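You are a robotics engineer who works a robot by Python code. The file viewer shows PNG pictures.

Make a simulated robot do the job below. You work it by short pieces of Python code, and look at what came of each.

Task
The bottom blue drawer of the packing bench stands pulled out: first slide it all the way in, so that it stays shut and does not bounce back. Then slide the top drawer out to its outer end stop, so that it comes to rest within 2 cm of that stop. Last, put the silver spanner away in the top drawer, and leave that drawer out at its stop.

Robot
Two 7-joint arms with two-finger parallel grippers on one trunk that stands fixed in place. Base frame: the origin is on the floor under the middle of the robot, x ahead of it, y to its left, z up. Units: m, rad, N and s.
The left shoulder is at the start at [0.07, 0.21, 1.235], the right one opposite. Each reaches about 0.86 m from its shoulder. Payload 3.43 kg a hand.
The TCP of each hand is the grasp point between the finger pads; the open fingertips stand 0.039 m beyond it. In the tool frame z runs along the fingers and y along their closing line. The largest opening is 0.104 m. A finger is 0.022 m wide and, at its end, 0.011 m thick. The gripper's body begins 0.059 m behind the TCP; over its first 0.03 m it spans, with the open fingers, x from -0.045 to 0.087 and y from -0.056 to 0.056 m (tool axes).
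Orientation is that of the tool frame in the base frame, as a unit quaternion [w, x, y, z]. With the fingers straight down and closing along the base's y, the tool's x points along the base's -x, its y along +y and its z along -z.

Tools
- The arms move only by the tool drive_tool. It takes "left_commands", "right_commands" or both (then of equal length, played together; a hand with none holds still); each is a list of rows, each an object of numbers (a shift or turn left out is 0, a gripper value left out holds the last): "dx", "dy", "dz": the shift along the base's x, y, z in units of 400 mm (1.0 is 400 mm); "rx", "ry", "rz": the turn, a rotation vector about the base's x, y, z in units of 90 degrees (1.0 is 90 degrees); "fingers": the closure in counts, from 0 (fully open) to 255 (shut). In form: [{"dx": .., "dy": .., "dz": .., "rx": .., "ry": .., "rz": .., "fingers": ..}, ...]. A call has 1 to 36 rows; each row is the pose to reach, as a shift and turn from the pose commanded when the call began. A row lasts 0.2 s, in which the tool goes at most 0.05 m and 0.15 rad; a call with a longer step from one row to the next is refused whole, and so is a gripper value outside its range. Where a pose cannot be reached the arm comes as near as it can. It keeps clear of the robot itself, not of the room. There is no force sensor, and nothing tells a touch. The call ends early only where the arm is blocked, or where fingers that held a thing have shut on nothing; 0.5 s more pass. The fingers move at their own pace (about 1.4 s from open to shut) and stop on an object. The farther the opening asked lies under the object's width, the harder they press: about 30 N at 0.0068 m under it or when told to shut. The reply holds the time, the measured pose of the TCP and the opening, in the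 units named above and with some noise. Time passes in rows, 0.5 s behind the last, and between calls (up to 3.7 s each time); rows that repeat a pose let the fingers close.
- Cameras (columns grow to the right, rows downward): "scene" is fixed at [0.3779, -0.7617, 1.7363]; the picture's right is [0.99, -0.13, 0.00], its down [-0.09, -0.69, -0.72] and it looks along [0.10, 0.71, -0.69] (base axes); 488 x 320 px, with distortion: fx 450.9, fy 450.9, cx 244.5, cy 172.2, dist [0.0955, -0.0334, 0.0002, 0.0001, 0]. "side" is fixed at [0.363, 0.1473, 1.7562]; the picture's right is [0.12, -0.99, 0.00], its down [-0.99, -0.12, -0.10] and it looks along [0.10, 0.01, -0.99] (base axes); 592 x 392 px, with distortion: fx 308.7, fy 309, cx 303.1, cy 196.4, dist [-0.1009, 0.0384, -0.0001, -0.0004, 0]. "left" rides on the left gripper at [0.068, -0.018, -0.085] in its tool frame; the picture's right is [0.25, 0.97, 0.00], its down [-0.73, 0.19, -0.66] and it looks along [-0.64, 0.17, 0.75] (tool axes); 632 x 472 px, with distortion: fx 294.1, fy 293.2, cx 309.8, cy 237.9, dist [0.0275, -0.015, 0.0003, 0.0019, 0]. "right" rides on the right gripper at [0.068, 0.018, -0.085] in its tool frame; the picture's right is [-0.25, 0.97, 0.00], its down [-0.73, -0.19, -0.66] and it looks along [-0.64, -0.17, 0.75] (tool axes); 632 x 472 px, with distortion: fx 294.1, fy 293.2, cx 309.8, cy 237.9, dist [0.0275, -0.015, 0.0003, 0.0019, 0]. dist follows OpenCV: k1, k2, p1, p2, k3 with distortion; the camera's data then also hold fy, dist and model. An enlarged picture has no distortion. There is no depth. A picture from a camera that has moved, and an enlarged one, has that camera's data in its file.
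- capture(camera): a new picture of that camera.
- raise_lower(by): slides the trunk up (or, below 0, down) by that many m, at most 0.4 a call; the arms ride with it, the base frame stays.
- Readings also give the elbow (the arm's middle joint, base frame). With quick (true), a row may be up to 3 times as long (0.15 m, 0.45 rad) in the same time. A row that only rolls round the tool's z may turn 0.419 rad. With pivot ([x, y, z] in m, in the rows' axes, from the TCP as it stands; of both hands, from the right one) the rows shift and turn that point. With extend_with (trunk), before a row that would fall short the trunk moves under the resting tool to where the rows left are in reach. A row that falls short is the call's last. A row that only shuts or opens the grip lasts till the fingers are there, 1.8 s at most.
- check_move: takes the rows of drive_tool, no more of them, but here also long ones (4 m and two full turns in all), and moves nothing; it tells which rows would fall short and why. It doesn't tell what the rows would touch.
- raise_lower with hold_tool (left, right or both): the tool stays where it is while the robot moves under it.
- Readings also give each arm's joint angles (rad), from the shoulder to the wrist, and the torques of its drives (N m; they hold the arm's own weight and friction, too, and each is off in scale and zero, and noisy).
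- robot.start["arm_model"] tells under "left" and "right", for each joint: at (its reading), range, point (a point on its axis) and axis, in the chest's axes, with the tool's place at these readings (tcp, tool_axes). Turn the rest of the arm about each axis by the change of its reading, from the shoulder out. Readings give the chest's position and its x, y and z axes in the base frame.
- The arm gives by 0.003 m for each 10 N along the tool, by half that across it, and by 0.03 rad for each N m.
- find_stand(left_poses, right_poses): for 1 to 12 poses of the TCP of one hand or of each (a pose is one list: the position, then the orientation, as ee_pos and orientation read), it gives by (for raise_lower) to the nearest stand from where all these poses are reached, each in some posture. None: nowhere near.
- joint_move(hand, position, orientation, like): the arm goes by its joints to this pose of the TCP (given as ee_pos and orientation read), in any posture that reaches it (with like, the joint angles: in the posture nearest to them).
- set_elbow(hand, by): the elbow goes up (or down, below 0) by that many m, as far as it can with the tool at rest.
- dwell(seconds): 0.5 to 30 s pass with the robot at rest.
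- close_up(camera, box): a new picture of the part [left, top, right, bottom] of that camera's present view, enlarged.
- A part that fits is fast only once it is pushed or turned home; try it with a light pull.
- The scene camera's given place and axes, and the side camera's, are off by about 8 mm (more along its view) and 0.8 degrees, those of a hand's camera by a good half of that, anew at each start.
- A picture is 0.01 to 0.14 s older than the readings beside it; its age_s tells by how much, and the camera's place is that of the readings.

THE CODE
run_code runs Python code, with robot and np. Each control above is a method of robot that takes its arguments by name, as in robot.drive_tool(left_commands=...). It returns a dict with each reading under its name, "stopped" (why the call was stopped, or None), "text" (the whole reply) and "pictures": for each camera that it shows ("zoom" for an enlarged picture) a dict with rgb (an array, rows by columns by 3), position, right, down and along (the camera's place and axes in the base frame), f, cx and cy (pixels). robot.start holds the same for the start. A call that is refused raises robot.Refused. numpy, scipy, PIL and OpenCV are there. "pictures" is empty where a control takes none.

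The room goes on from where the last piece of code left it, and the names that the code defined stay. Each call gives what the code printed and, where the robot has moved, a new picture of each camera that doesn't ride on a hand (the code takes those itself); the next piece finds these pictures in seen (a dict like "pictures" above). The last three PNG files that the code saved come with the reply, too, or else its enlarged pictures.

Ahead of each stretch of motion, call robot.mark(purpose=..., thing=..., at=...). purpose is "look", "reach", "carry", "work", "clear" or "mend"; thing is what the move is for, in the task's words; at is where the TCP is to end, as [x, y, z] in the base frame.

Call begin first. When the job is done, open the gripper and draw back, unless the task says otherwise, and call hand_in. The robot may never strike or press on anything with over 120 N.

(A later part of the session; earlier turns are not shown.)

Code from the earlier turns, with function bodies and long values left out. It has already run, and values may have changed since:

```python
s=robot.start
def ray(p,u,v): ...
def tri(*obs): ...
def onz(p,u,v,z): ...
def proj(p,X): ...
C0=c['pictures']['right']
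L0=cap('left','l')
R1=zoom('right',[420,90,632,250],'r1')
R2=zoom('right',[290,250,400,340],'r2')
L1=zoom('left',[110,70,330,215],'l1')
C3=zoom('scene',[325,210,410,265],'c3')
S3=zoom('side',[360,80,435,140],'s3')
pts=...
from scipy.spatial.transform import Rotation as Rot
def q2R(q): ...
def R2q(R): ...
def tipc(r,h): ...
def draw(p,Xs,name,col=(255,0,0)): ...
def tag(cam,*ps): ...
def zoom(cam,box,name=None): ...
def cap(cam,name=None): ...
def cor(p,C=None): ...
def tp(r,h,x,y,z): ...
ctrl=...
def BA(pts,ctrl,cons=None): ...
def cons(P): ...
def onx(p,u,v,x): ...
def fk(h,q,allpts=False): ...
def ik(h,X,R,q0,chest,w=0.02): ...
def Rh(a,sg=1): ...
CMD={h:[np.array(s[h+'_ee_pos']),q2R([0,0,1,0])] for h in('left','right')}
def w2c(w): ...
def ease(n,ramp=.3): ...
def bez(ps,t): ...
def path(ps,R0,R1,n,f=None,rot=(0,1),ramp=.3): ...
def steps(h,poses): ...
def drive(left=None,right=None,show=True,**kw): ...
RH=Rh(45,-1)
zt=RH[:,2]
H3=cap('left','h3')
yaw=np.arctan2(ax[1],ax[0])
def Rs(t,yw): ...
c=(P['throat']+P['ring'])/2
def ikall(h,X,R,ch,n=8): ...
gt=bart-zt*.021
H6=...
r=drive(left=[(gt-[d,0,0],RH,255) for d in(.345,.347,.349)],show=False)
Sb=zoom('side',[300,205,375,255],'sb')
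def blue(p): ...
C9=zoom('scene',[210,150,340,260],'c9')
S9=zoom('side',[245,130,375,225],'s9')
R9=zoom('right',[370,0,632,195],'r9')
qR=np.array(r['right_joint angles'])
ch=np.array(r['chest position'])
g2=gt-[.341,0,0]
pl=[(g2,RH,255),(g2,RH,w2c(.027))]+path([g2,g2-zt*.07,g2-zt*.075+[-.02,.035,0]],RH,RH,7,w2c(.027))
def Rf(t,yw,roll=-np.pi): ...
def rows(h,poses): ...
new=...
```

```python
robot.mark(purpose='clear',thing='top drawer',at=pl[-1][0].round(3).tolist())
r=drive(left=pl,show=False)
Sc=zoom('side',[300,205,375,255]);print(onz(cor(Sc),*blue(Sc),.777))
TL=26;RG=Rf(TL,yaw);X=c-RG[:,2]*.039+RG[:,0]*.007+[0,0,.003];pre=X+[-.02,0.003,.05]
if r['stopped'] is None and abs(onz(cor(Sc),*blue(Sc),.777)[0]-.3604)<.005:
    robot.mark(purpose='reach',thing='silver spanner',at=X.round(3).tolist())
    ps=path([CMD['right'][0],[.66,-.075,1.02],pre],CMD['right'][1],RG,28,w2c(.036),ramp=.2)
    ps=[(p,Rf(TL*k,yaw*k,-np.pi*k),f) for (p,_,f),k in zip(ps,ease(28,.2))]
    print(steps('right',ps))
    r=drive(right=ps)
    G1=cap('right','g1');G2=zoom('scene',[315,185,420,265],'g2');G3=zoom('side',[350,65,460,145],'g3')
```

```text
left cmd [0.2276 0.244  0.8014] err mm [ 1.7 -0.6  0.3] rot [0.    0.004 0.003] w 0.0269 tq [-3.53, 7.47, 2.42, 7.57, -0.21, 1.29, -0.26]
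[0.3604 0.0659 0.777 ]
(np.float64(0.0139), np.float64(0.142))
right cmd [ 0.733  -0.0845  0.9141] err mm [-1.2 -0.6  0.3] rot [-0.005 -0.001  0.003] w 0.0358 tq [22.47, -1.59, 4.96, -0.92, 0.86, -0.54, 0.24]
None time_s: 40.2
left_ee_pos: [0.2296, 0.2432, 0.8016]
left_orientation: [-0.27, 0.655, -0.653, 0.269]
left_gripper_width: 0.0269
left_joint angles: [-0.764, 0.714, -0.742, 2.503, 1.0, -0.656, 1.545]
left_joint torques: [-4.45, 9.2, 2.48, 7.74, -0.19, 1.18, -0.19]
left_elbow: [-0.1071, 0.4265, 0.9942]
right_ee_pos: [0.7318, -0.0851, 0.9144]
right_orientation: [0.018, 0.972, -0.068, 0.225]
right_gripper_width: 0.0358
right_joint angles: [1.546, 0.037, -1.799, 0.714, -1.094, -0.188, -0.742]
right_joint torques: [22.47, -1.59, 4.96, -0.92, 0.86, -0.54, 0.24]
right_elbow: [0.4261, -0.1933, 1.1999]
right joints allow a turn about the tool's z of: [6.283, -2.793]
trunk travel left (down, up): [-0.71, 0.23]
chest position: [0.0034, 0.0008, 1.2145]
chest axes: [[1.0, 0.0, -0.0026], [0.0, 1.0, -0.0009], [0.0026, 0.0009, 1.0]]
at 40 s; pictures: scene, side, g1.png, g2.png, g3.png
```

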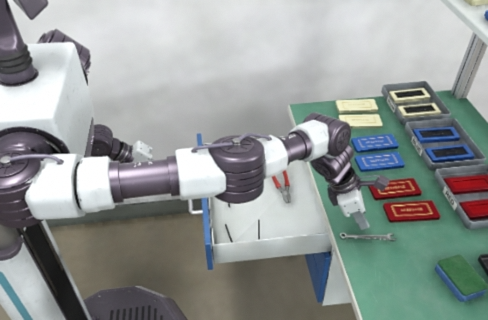

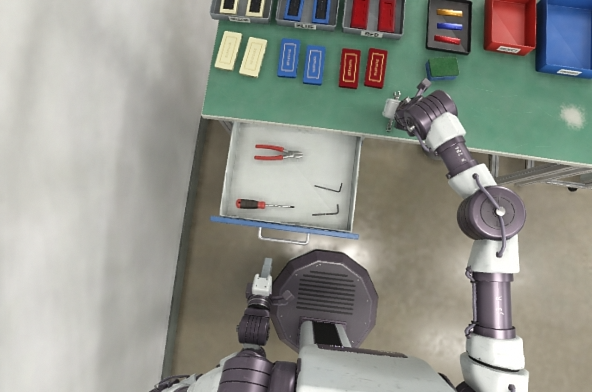

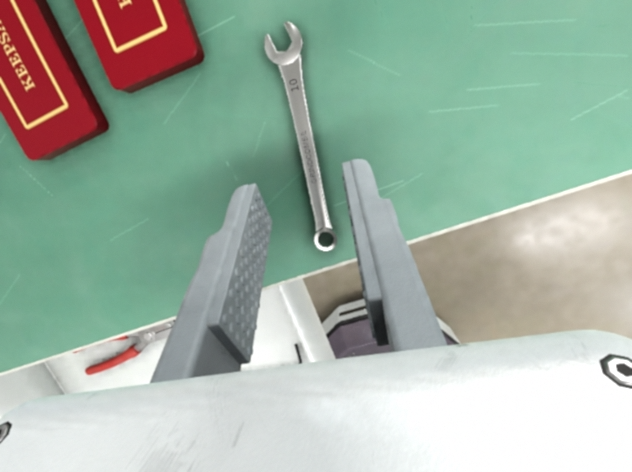

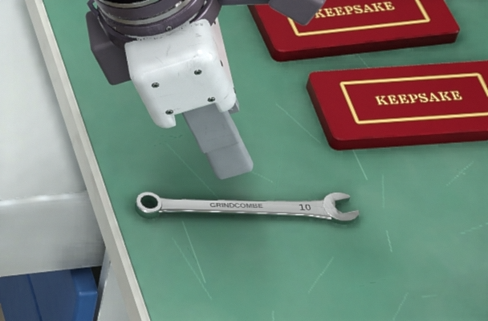

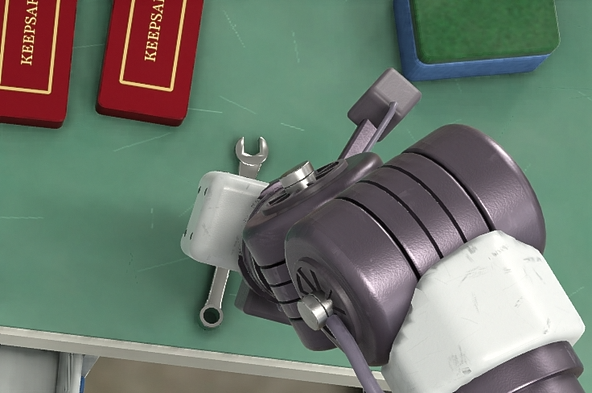

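```python
rG=r
G4=zoom('right',[160,10,500,265],'g4');G5=zoom('scene',[330,205,411,258],'g5')
G6=zoom('right',[220,140,400,275]);draw(cor(G6),tipc(rG,'right'),'g6')
print([proj(cor(G5),X_).round(0).tolist() for X_ in tipc(rG,'right')])
```

```text
[[174.0, 83.0], [226.0, 68.0], [170.0, 63.0], [221.0, 48.0], [189.0, 150.0], [242.0, 135.0], [194.0, 171.0], [247.0, 156.0]]
at 40 s; pictures: g4.png, g5.png, g6.png
```

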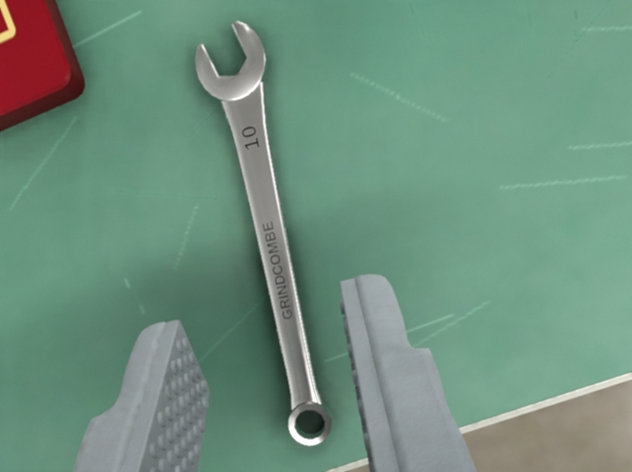

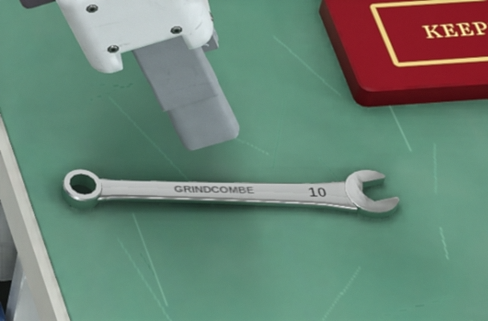

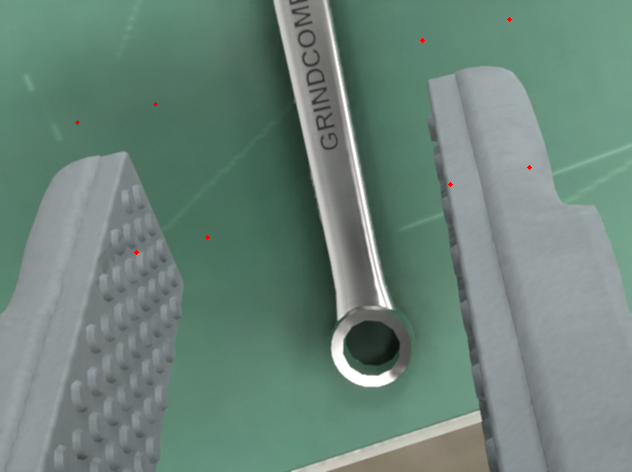

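```python
def toolcam(p,h):
    p0=s['pictures'][h];R=q2R(s[h+'_orientation']);q=dict(p)
    q['position']=np.array([.068,.018 if h=='right' else -.018,-.085])
    for k in('right','down','along'): q[k]=R.T@p0[k]
    return cor(q)
def ony(p,u,v,y):
    o,d=ray(p,u,v);return (o+d*(y-o[1])/d[1]).round(4)
for nm,p,h,L in(('R104',C0,'right',[(419,130,1),(419,175,-1),(193,187,1),(213,221,-1)]),('R36',G6,'right',[(429,80,1),(126,152,1),(183,287,-1)]),
  ('L104',L0,'left',[(195,120,1),(194,166,-1),(421,179,1),(402,213,-1)]),('L27',H6,'left',[(280,156,1),(348,173,1),(333,212,-1)]),('L11',H3,'left',[(300,164,1),(330,172,1)])):
    print(nm,[onx(toolcam(p,h),u,v,.0105*k).tolist() for u,v,k in L])
print(q2R(s['right_orientation']).T@(s['pictures']['right']['position']-np.array(s['right_ee_pos'])),q2R(rG['right_orientation']).T@(G6['position']-np.array(rG['right_ee_pos'])))
```

```text
R104 [[0.0105, 0.0524, 0.0417], [-0.0105, 0.0517, 0.0398], [0.0105, -0.0541, 0.0394], [-0.0105, -0.054, 0.0388]]
R36 [[0.0105, 0.018, 0.0286], [0.0105, -0.0205, 0.0283], [-0.0105, -0.0201, 0.0269]]
L104 [[0.0105, -0.0526, 0.0397], [-0.0105, -0.0527, 0.0388], [0.0105, 0.05, 0.0373], [-0.0105, 0.0512, 0.0388]]
L27 [[0.0105, -0.0159, 0.0263], [0.0105, 0.013, 0.0258], [-0.0105, 0.0132, 0.0263]]
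L11 [[0.0105, -0.0075, 0.0236], [0.0105, 0.005, 0.0229]]
[ 0.0672      0.01903156 -0.08423823] [ 0.06815383  0.01787489 -0.0846806 ]
at 40 s; pictures: none, as the robot has not moved
```

```python
def ztip(w): return .0215+.168*w
w=rG['right_gripper_width']
pts.pop('midL',None);pts['midL']=[(L1,366,203),(R1,343,170)]
pts['ring']=pts['ring'][:3]+[(G4,310,424),(G5,82,184)]
pts['throat']=pts['throat'][:3]+[(G4,235,76),(G5,364,189)]
pts['ten']=pts['ten'][:3]+[(G4,250,138),(G5,318,192)]
pts['txt']=[(G4,277,270),(G5,214,190),(C3,233,154)]
pts['sa']=[(G4,140,13),(G5,411,151),(S3,248,47),(R2,392,392),(C3,421,116)]
pts['sb']=[(G4,453,315),(G5,167,305),(S3,353,303),(R2,120,196),(C3,189,265)]
pts['sc']=[(G4,325,361),(G5,133,214),(S3,262,293),(R2,276,170),(C3,155,179)]
pts['sd']=[(G4,128,283),(S3,156,180),(R2,489,243),(C3,228,65)]
pts.update(new)
ctrl2=ctrl+[(G5,215,144,tp(rG,'right',0,w/2+.009,ztip(w)-.001),.001),(G6,429,80,tp(rG,'right',.0105,w/2+.0007,ztip(w)),.0012),(G6,126,152,tp(rG,'right',.0105,-w/2-.0007,ztip(w)),.0012),(G6,183,287,tp(rG,'right',-.0105,-w/2-.0007,ztip(w)),.0012)]
P=BA(pts,ctrl2,lambda P:cons(P)+[(P['sa'][2]-P[k][2])/.0005 for k in('sb','sc','sd')])
zs=P['txt'][2]
for a_,b_ in(((259,260),(289,255)),((273,325),(301,320)),((240,170),(272,165))):
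    A,B=onz(cor(G4),*a_,zs-.001),onz(cor(G4),*b_,zs-.001);print((A+B)/2,np.linalg.norm(A-B))
print([onx(toolcam(G6,'right'),u,v,.0105*k).tolist() for u,v,k in [(429,80,1),(126,152,1),(183,287,-1)]])
G7=zoom('scene',[335,222,402,250],'g7')
```

```text
scene [ -1.3   1.6 -10.2] [ 0.31 -0.81  0.04]
side [-2.2  2.8  1.5] [ 0.35  0.02 -0.17]
left [-0.6  2.3  2.5] [ 0.11  0.06 -0.2 ]
right [ 1.1 -0.7 -1.2] [ 0.19  0.42 -0.09]
topL [0.6931 0.29   0.7353] [0.0014 0.0014 0.0022] [0.0002, 0.0005, 0.0004, 0.0004]
topR [0.6921 0.1297 0.7353] [0.0013 0.0013 0.0023] [0.0005, 0.0003, 0.0006]
midR [0.6922 0.1299 0.6128] [0.0017 0.0017 0.0031] [0.0008, 0.0008]
topLc [0.6586 0.2869 0.7351] [0.0013 0.0015 0.0022] [0.0007, 0.0014, 0.0008, 0.0004]
topRc [0.6599 0.1326 0.7353] [0.0012 0.0012 0.0023] [0.0005, 0.0005, 0.0001]
midLc [0.6591 0.2867 0.6133] [0.0014 0.0016 0.003 ] [0.0003, 0.0007, 0.0011, 0.0016]
midRc [0.6602 0.1329 0.6128] [0.0013 0.0013 0.0033] [0.0003, 0.0002, 0.0001]
bfL [0.3614 0.4455 0.5366] [0.002 0.003 0.004] [0.0007, 0.0007]
bfR [ 0.3623 -0.0266  0.5367] [0.0015 0.0017 0.0039] [0.0002, 0.0002]
bhL [0.3204 0.2844 0.4951] [0.0019 0.0025 0.0042] [0.0004, 0.0004]
bhR [0.3211 0.1327 0.4951] [0.0018 0.0021 0.0042] [0.0009, 0.0009]
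ring [ 0.7056 -0.0796  0.8282] [0.0007 0.0007 0.0015] [0.0003, 0.0005, 0.0006, 0.0005, 0.0004]
throat [ 0.8219 -0.0965  0.8267] [0.001  0.0008 0.0018] [0.0005, 0.0003, 0.0003, 0.0006, 0.0006]
blue [0.4721 0.2296 0.4466] [0.0018 0.0024 0.0053] [0.0003, 0.0003]
black [0.4614 0.3301 0.4441] [0.0019 0.0027 0.0055] [0.0009, 0.0004, 0.0011]
pentip [0.5876 0.1424 0.4344] [0.0019 0.002  0.005 ] [0.0001, 0.0012, 0.0016, 0.0003]
penend [0.5763 0.2789 0.4352] [0.002  0.0025 0.0054] [0.0009, 0.0006, 0.0004, 0.0007]
ten [ 0.803  -0.0949  0.8264] [0.0009 0.0008 0.0018] [0.0002, 0.0003, 0.0001, 0.0003, 0.0002]
midL [0.6928 0.2903 0.6129] [0.0018 0.0018 0.0031] [0.0004, 0.0004]
txt [ 0.7608 -0.0876  0.8253] [0.0009 0.0012 0.0023] [0.0004, 0.0003, 0.0002]
sa [ 0.8522 -0.0749  0.8212] [0.0009 0.0008 0.0015] [0.0003, 0.0003, 0.0005, 0.0008, 0.0004]
sb [ 0.7249 -0.1397  0.8213] [0.0007 0.0007 0.0015] [0.0001, 0.0003, 0.0005, 0.0006, 0.0004]
sc [ 0.7247 -0.0927  0.8213] [0.0007 0.0007 0.0015] [0.0006, 0.0003, 0.0008, 0.0005, 0.0005]
sd [ 0.7766 -0.0346  0.8212] [0.0008 0.0008 0.0015] [0.0002, 0.0003, 0.0002, 0.0002]
key1 [0.5216 0.1284 0.6756] [0.0012 0.0014 0.0029] [0.0005, 0.0006, 0.0009]
key2 [0.4177 0.1238 0.6754] [0.0012 0.0016 0.003 ] [0.0003, 0.0003]
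key1s [0.5427 0.0329 0.674 ] [0.002  0.0012 0.0058] [0.0011, 0.0011]
key2s [0.4667 0.0386 0.6721] [0.0014 0.0012 0.0057] [0.0005, 0.0005]
pivot [0.6231 0.2218 0.6871] [0.0014 0.0016 0.0028] [0.0006, 0.0005, 0.0006]
drv [0.4371 0.1872 0.6775] [0.0013 0.0017 0.0031] [0.0001, 0.0001]
cost 20.068193056054348
[ 0.7655 -0.0882  0.8243] 0.010630145812734637
[ 0.7431 -0.0845  0.8243] 0.01016070863670443
[ 0.7945  -0.09295  0.8243 ] 0.010817116066678751
[[0.0105, 0.0191, 0.0283], [0.0105, -0.0196, 0.0281], [-0.0105, -0.0192, 0.0265]]
at 40 s; pictures: g7.png
```

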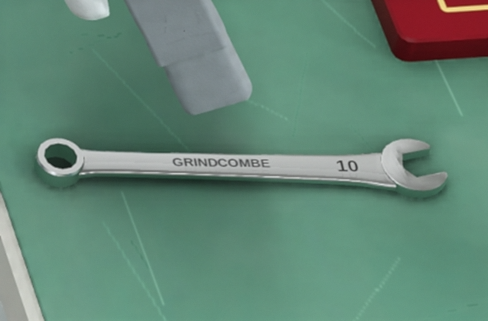

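```python
ZT=.8213;c=np.array([.7655,-.0882,ZT])
def gpose(c,R,zc,w=.0105):
    X=c-R[:,2]*ztip(w)+R[:,0]*.007
    X[2]=zc-(R@np.array([-.0105,0,ztip(w)]))[2];return X
for t_ in(24,26,28,30):
    R=Rf(t_,yaw);X=gpose(c,R,ZT)
    for dn in(0,.045):
        print(t_,dn,X.round(4),robot.check_move(right_commands=rows('right',path([CMD['right'][0],X+[0,0,dn]],RG,R,6)))['text'])
```

```text
24 0 [ 0.7625 -0.0878  0.8468] every row is in reach
24 0.045 [ 0.7625 -0.0878  0.8468] every row is in reach
26 0 [ 0.7616 -0.0876  0.8468] every row is in reach
26 0.045 [ 0.7616 -0.0876  0.8468] every row is in reach
28 0 [ 0.7608 -0.0875  0.8468] every row is in reach
28 0.045 [ 0.7608 -0.0875  0.8468] every row is in reach
30 0 [ 0.76   -0.0874  0.8467] every row is in reach
30 0.045 [ 0.76   -0.0874  0.8467] every row is in reach
at 40 s; pictures: scene, side
```

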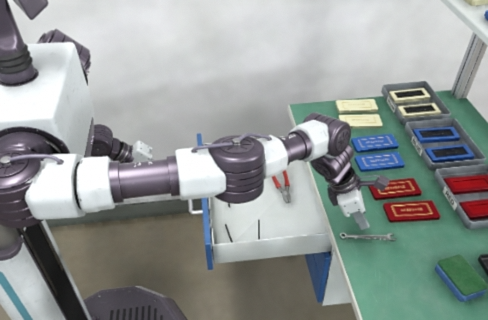

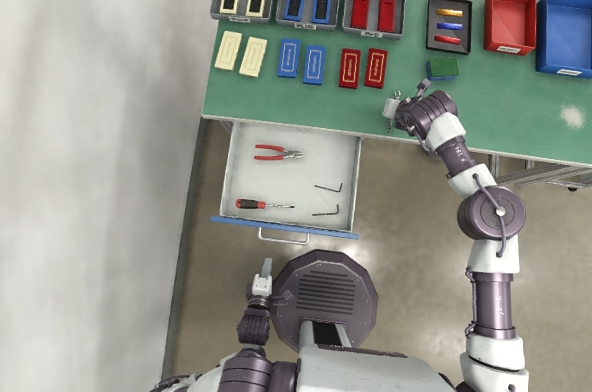

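```python
X=gpose(c,RG,ZT+.0005)+[0,.0005,0]
robot.mark(purpose='reach',thing='silver spanner',at=X.round(3).tolist())
r=drive(right=path([CMD['right'][0],X+[-.005,.001,.03],X],RG,RG,9,w2c(.02),ramp=.45))
G8=zoom('right',[200,70,440,290],'g8');G9=zoom('scene',[330,205,411,258],'g9')
```

```text
right cmd [ 0.7616 -0.0871  0.8473] err mm [-0.9 -1.2 -0.4] rot [-0.004  0.003  0.003] w 0.0199 tq [21.91, -2.6, 2.24, 6.0, 1.15, 0.6, 0.19]
None time_s: 44.3
left_ee_pos: [0.2296, 0.2434, 0.8016]
left_orientation: [-0.27, 0.655, -0.653, 0.269]
left_gripper_width: 0.0269
left_joint angles: [-0.754, 0.721, -0.763, 2.508, 1.023, -0.654, 1.536]
left_joint torques: [-3.89, 8.85, 2.22, 7.98, -0.18, 1.22, -0.27]
left_elbow: [-0.1049, 0.4285, 0.9959]
right_ee_pos: [0.7607, -0.0883, 0.8469]
right_orientation: [0.018, 0.972, -0.068, 0.223]
right_gripper_width: 0.0199
right_joint angles: [1.178, -0.061, -0.635, 0.363, -0.569, -0.967, -2.011]
right_joint torques: [21.91, -2.6, 2.24, 6.0, 1.15, 0.6, 0.19]
right_elbow: [0.4055, -0.1715, 1.1011]
right joints allow a turn about the tool's z of: [6.283, -1.047]
trunk travel left (down, up): [-0.71, 0.23]
chest position: [0.0028, 0.001, 1.2144]
chest axes: [[1.0, 0.0, -0.0026], [0.0, 1.0, -0.0011], [0.0026, 0.0011, 1.0]]
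at 44 s; pictures: scene, side, g8.png, g9.png
```

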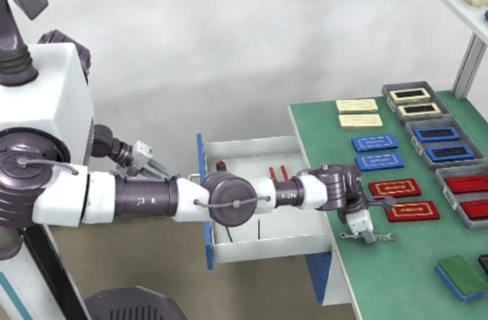

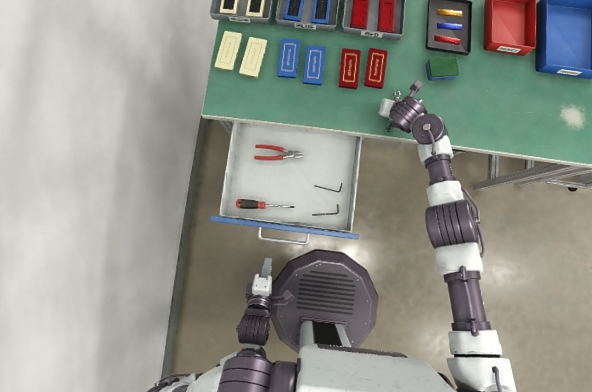

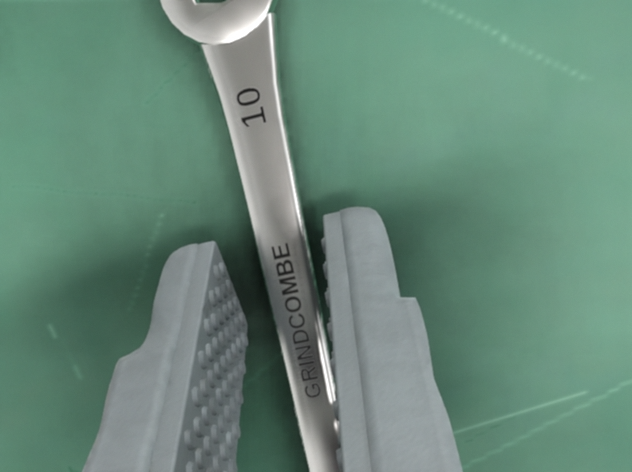

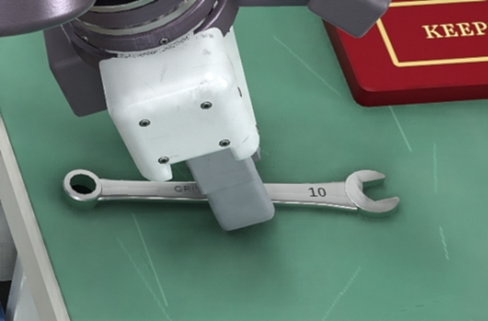

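```python
tc=toolcam(G8,'right')
cs=[onx(tc,u,v,.0105*k) for u,v,k in [(323,215,1),(215,242,1),(246,322,-1)]];print(cs)
print([tp(r,'right',*x).round(4) for x in cs])
for k,uv in(('ten',(252,106)),('txt',(297,320)),('sb',(587,392)),('sd',(53,332))):
    print(k,P[k].round(4),onz(cor(G8),*uv,P[k][2]))
for z in(.819,.8213,.823): print(z,np.linalg.norm(onz(cor(G8),587,392,z)-onz(cor(G8),53,332,z)),np.linalg.norm(P['sb']-P['sd']))
```

```text
[array([0.0105, 0.0107, 0.0255]), array([ 0.0105, -0.0113,  0.0248]), array([-0.0105, -0.0114,  0.0254])]
[array([ 0.7796, -0.1019,  0.8286]), array([ 0.7823, -0.08  ,  0.8291]), array([ 0.7639, -0.0774,  0.8194])]
ten [ 0.803  -0.0949  0.8264] [ 0.8034 -0.0951  0.8264]
txt [ 0.7608 -0.0876  0.8253] [ 0.7613 -0.0881  0.8253]
sb [ 0.7249 -0.1397  0.8213] [ 0.7249 -0.1402  0.8213]
sd [ 0.7766 -0.0346  0.8212] [ 0.7769 -0.0341  0.8212]
0.819 0.12008018154549903 0.11706436385642222
0.8213 0.11806777714516353 0.11706436385642222
0.823 0.11650257507883678 0.11706436385642222
at 44 s; pictures: none, as the robot has not moved
```

```python
r=drive(right=[(X,RG,255)],show=False)
rC=r
G10=zoom('right',[170,20,470,300],'g10');G11=zoom('scene',[330,205,411,258],'g11')
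ZF=.6725
for cx,cy,yw in((.52,.22,60),(.52,.21,50),(.525,.225,66)):
    Rp=Rf(TL,np.radians(yw));Xp=gpose(np.array([cx,cy,ZF]),Rp,ZF)
    al=path([X,X+[-.015,0,.11],Xp+[0,0,.30],Xp+[0,0,.05]],RG,Rp,26,255,rot=(.1,.8))+path([Xp+[0,0,.05],Xp-[0,0,.004]],Rp,Rp,5,255)
    print(cx,cy,yw,Xp.round(3),steps('right',al),robot.check_move(right_commands=rows('right',al))['text'])
print(np.array([p for p,_,_ in al]).round(3))
```

```text
right cmd [ 0.7616 -0.0871  0.8473] err mm [-0.9 -1.1 -0.7] rot [0.004 0.001 0.003] w 0.0109 tq [22.1, -2.22, 2.44, 6.09, 0.99, 0.46, 0.19]
0.52 0.22 60 [0.518 0.217 0.698] (np.float64(0.0271), np.float64(0.087)) every row is in reach
0.52 0.21 50 [0.517 0.207 0.698] (np.float64(0.0268), np.float64(0.074)) every row is in reach
0.525 0.225 66 [0.523 0.221 0.698] (np.float64(0.0271), np.float64(0.095)) right hand would fall short: row 30, 31 (row 30: the arm would meet the robot's body; short by 0.014 m and 0.0 rad; the last pose is in reach with the trunk moved by -0.1 m; with extend_with the robot looks for a place from which the rows are in reach)
[[ 0.761 -0.087  0.849]
 [ 0.76  -0.087  0.854]
 [ 0.758 -0.085  0.864]
 [ 0.752 -0.079  0.877]
 [ 0.742 -0.069  0.891]
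 [ 0.73  -0.054  0.904]
 [ 0.715 -0.035  0.915]
 [ 0.699 -0.015  0.924]
 [ 0.683  0.006  0.929]
 [ 0.667  0.027  0.933]
 [ 0.65   0.049  0.934]
 [ 0.634  0.071  0.932]
 [ 0.618  0.092  0.929]
 [ 0.602  0.114  0.922]
 [ 0.587  0.134  0.913]
 [ 0.573  0.154  0.901]
 [ 0.56   0.172  0.886]
 [ 0.548  0.188  0.867]
 [ 0.538  0.201  0.846]
 [ 0.532  0.21   0.823]
 [ 0.527  0.216  0.8  ]
 [ 0.525  0.219  0.781]
 [ 0.524  0.221  0.766]
 [ 0.523  0.221  0.755]
 [ 0.523  0.221  0.749]
 [ 0.523  0.221  0.748]
 [ 0.523  0.221  0.742]
 [ 0.523  0.221  0.728]
 [ 0.523  0.221  0.714]
 [ 0.523  0.221  0.7  ]
 [ 0.523  0.221  0.694]]
at 45 s; pictures: scene, side, g10.png, g11.png
```

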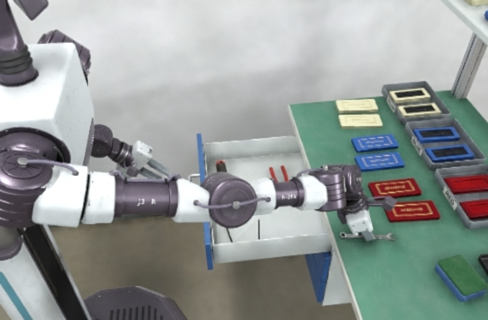

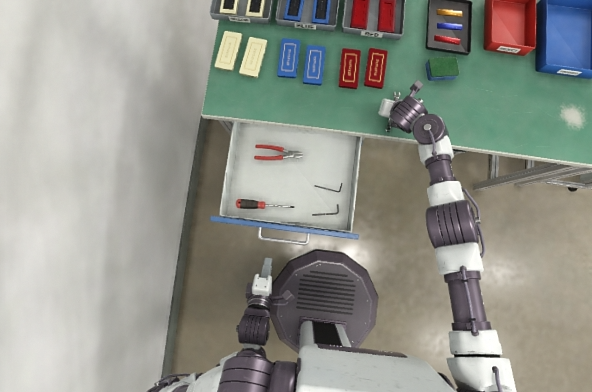

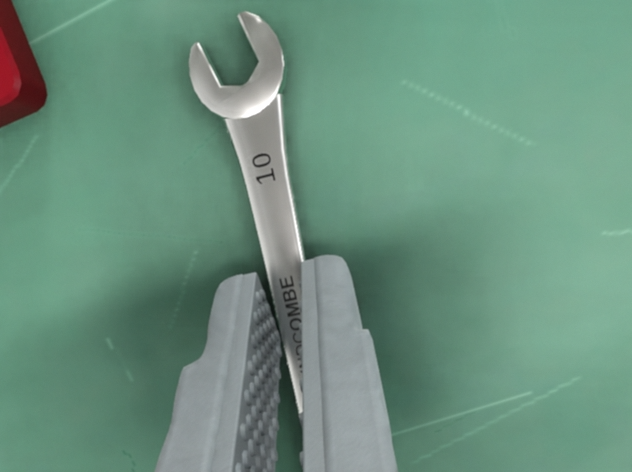

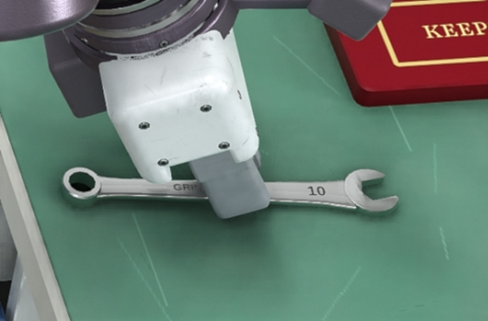

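```python
Rp=Rf(TL,np.radians(52));Xp=gpose(np.array([.518,.212,ZF]),Rp,ZF)
al=path([X,X+[-.012,0,.07],X+[-.02,.13,.09],Xp+[0.01,-.01,.27],Xp+[0,0,.035]],RG,Rp,28,255,rot=(.1,.8))
ck=robot.check_move(right_commands=rows('right',al+[(Xp-[0,0,.006],Rp,255)]))['text'];print(ck,steps('right',al))
if ck.startswith('every'):
    robot.mark(purpose='carry',thing='silver spanner',at=Xp.round(3).tolist())
    r=drive(right=al)
    G12=zoom('right',[170,20,470,300],'g12');G13=cap('right','g13');G14=zoom('side',[225,120,385,235],'g14')
```

```text
every row is in reach (np.float64(0.0249), np.float64(0.071))
right cmd [0.5156 0.2089 0.733 ] err mm [-1.8 -1.   0.8] rot [-0.002  0.004  0.002] w 0.0109 tq [14.59, -8.18, 4.24, 6.33, 0.9, 0.52, 0.22]
None time_s: 51.0
left_ee_pos: [0.2294, 0.2436, 0.8016]
left_orientation: [-0.27, 0.655, -0.653, 0.269]
left_gripper_width: 0.0269
left_joint angles: [-0.75, 0.717, -0.763, 2.506, 1.023, -0.656, 1.532]
left_joint torques: [-4.26, 9.14, 2.76, 8.03, -0.26, 1.24, -0.22]
left_elbow: [-0.105, 0.4246, 0.9978]
right_ee_pos: [0.5138, 0.2079, 0.7338]
right_orientation: [-0.099, 0.876, 0.428, 0.2]
right_gripper_width: 0.0109
right_joint angles: [0.761, -0.239, -1.03, 0.892, -0.731, -0.86, -2.253]
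right_joint torques: [14.59, -8.18, 4.24, 6.33, 0.9, 0.52, 0.22]
right_elbow: [0.3144, -0.1, 0.9812]
right joints allow a turn about the tool's z of: [0.349, -2.094]
trunk travel left (down, up): [-0.71, 0.23]
chest position: [0.0026, 0.0014, 1.214]
chest axes: [[1.0, 0.0, -0.0019], [0.0, 1.0, -0.0019], [0.0019, 0.0019, 1.0]]
at 51 s; pictures: scene, side, g12.png, g13.png, g14.png
```

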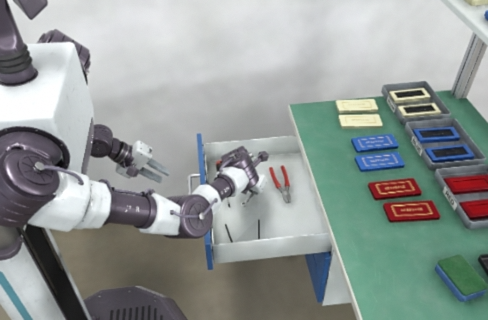

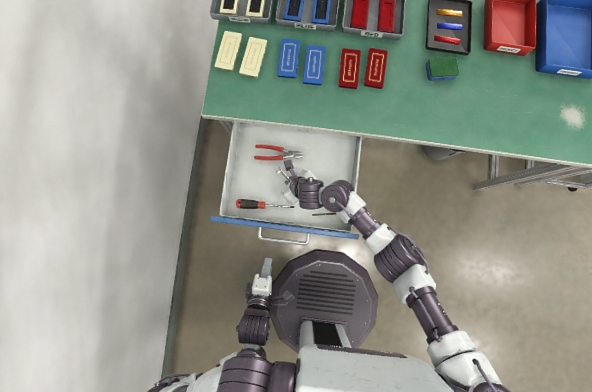

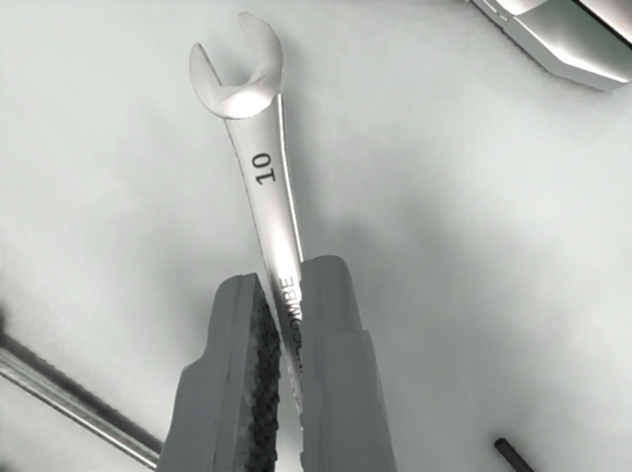

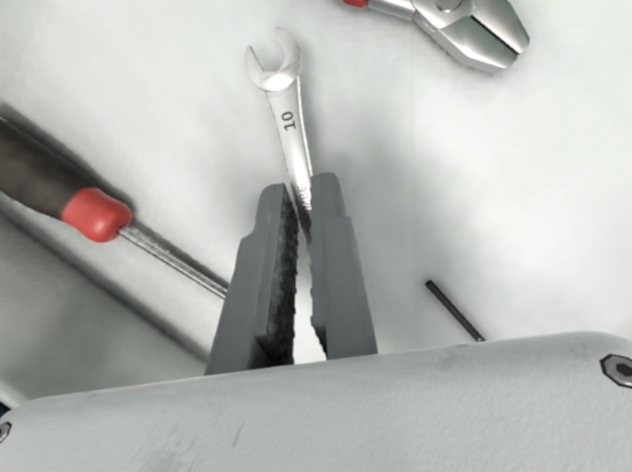

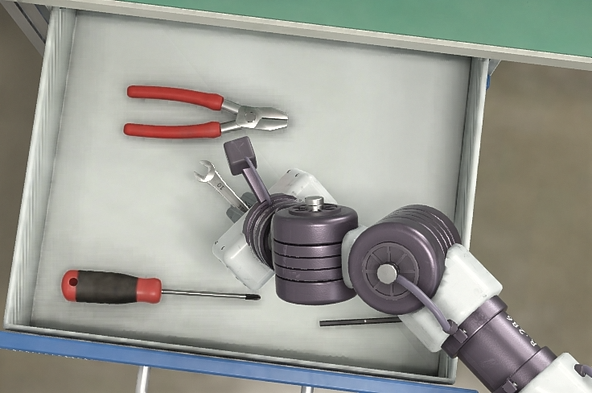

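```python
print(tri(*[(cor(p),u,v) for p,u,v in new['key1']+[(G12,499,441)]]))
print(tri(*[(cor(p),u,v) for p,u,v in [new['key1'][2],(G12,499,441)]]))
print(tri(*[(cor(p),u,v) for p,u,v in [new['key1'][0],(G12,499,441)]]))
print(tri(*[(cor(p),u,v) for p,u,v in [new['key1'][1],(G12,499,441)]]))
print(tri(*[(cor(p),u,v) for p,u,v in [(S9,112,311),(G13,122,230),(C9,97,100)]]))
```

```text
(array([0.5217, 0.1295, 0.6734]), [0.0002, 0.0011, 0.0014, 0.0013])
(array([0.5221, 0.1301, 0.6734]), [0.0012, 0.0012])
(array([0.5213, 0.1303, 0.6726]), [0.0004, 0.0004])
(array([0.5212, 0.1287, 0.6702]), [0.0007, 0.0007])
(array([0.4305, 0.2894, 0.6831]), [0.0005, 0.0004, 0.0004])
at 51 s; pictures: none, as the robot has not moved
```

```python
Xp=np.array([Xp[0],Xp[1],.6958])
r=drive(right=path([CMD['right'][0],Xp],Rp,Rp,6,255,ramp=.5),show=False)
G15=zoom('right',[170,20,470,300],'g15')
if r['stopped'] is None:
    robot.mark(purpose='clear',thing='silver spanner',at=[.47,.08,.93])
    r=drive(right=[(Xp,Rp,w2c(.021))],show=False)
    G16=zoom('right',[170,20,470,300],'g16')
```

```text
right cmd [0.5156 0.2089 0.6958] err mm [-0.8 -0.1  0.5] rot [ 0.001  0.001 -0.   ] w 0.0109 tq [13.95, -7.85, 3.36, 4.93, 0.68, 0.57, 0.12]
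right cmd [0.5156 0.2089 0.6958] err mm [-1.3 -0.4  2.1] rot [-0.002  0.002 -0.   ] w 0.0202 tq [14.82, -7.95, 3.41, 5.35, 0.93, 0.49, 0.21]
at 53 s; pictures: scene, side, g15.png, g16.png
```

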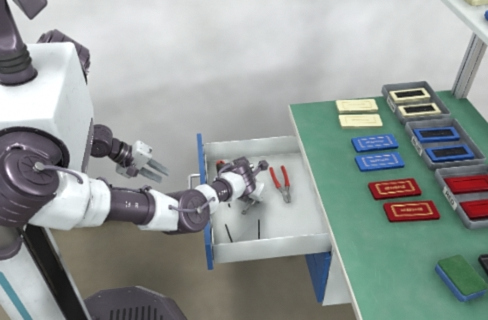

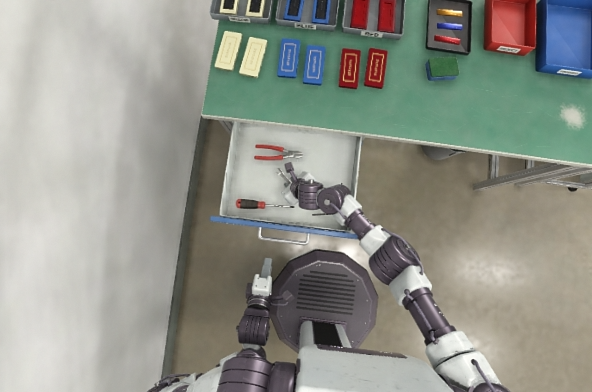

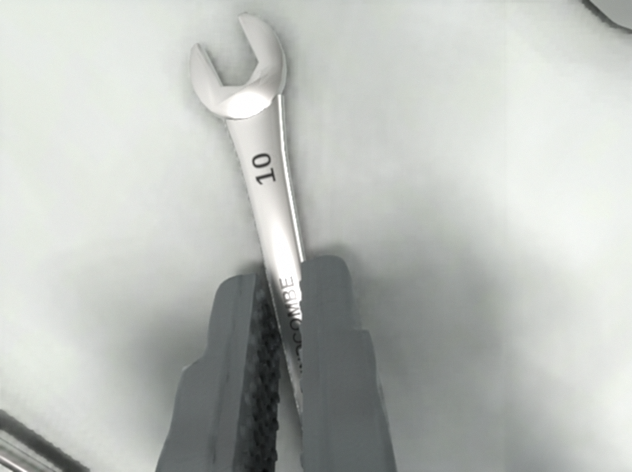

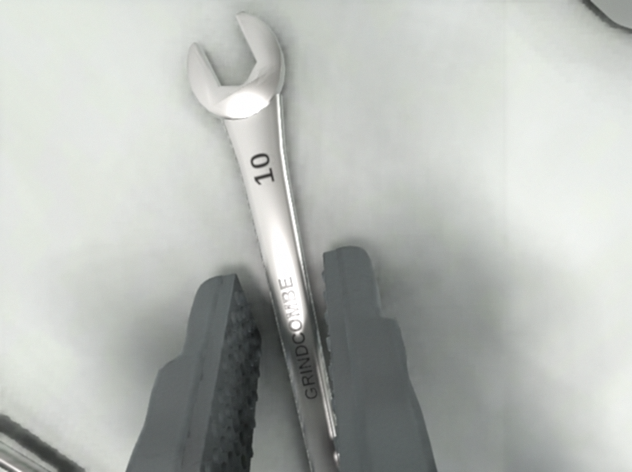

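```python
E=np.array([.47,.06,.93])
ps=path([Xp,Xp+[0,0,.17],E],Rp,Rf(TL,np.radians(35)),13,None,rot=(.25,1))
ps=[(p,R,0 if p[2]>.74 else w2c(.021)) for p,R,_ in ps]
ls=[(CMD['left'][0],CMD['left'][1],0)]*len(ps)
ck=robot.check_move(right_commands=rows('right',ps),left_commands=rows('left',ls))['text'];print(ck)
if ck.startswith('every'):
    robot.mark(purpose='clear',thing='silver spanner',at=E.tolist())
    r=drive(right=ps,left=ls,show=False)
    Sd=zoom('side',[300,205,375,255]);print('top front now / at stop',onz(cor(Sd),*blue(Sd),.777),onz(cor(Sb),*blue(Sb),.777))
    Z1=zoom('side',[190,100,400,270],'z1');Z2=zoom('scene',[280,235,370,315],'z2');Z3=cap('left','z3')
```

```text
every row is in reach
left cmd [0.2276 0.244  0.8014] err mm [ 1.5 -0.2  0. ] rot [-0.003  0.    -0.003] w 0.1039 tq [-4.08, 8.99, 2.27, 8.05, -0.09, 1.18, -0.24]
right cmd [0.47 0.06 0.93] err mm [-1.7 -1.5  0. ] rot [0.004 0.002 0.003] w 0.1037 tq [16.22, -1.0, 7.6, -0.03, 0.56, -0.48, 0.16]
top front now / at stop [0.3613 0.0682 0.777 ] [0.3613 0.0657 0.777 ]
at 57 s; pictures: scene, side, z1.png, z2.png, z3.png
```

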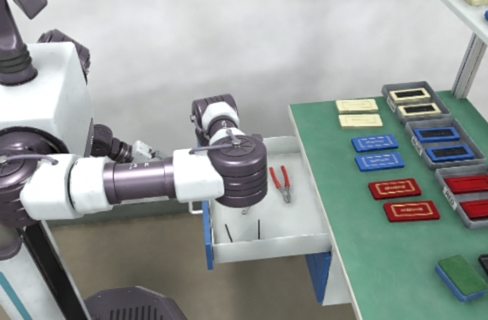

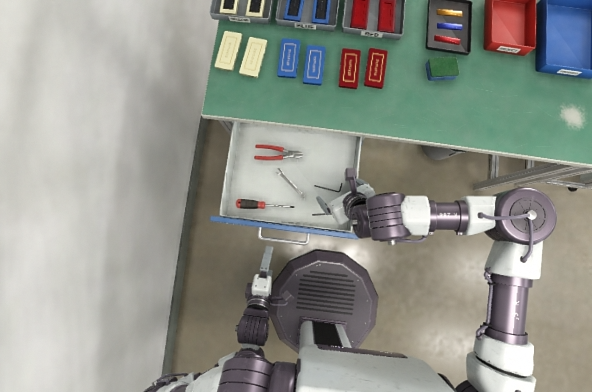

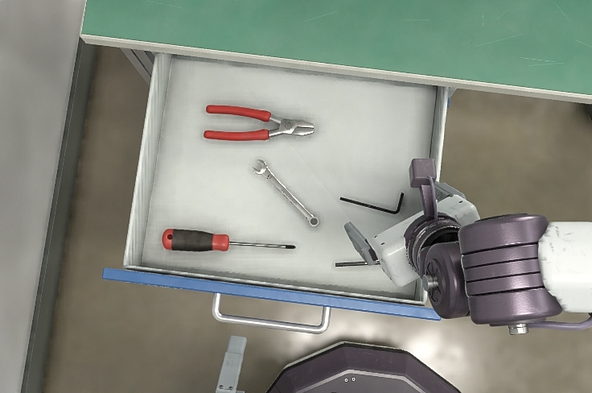

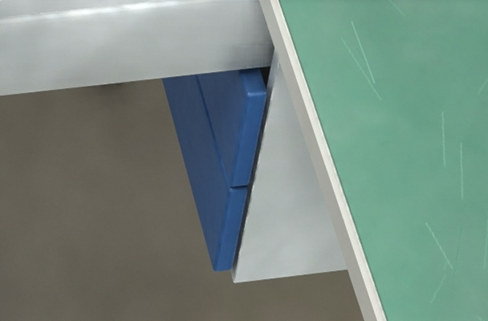

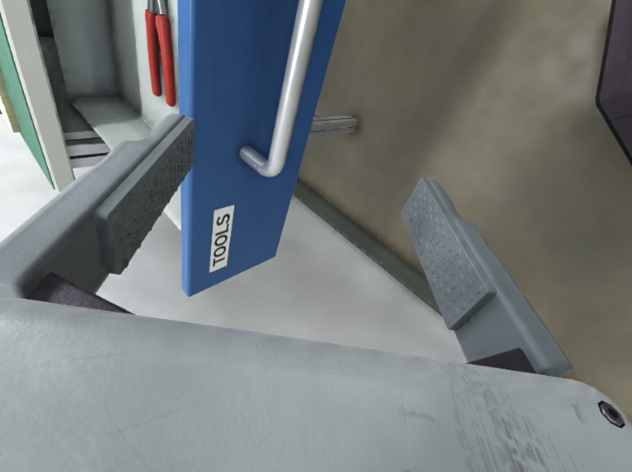

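Request:
hand_in()

```text
Handed in.
```

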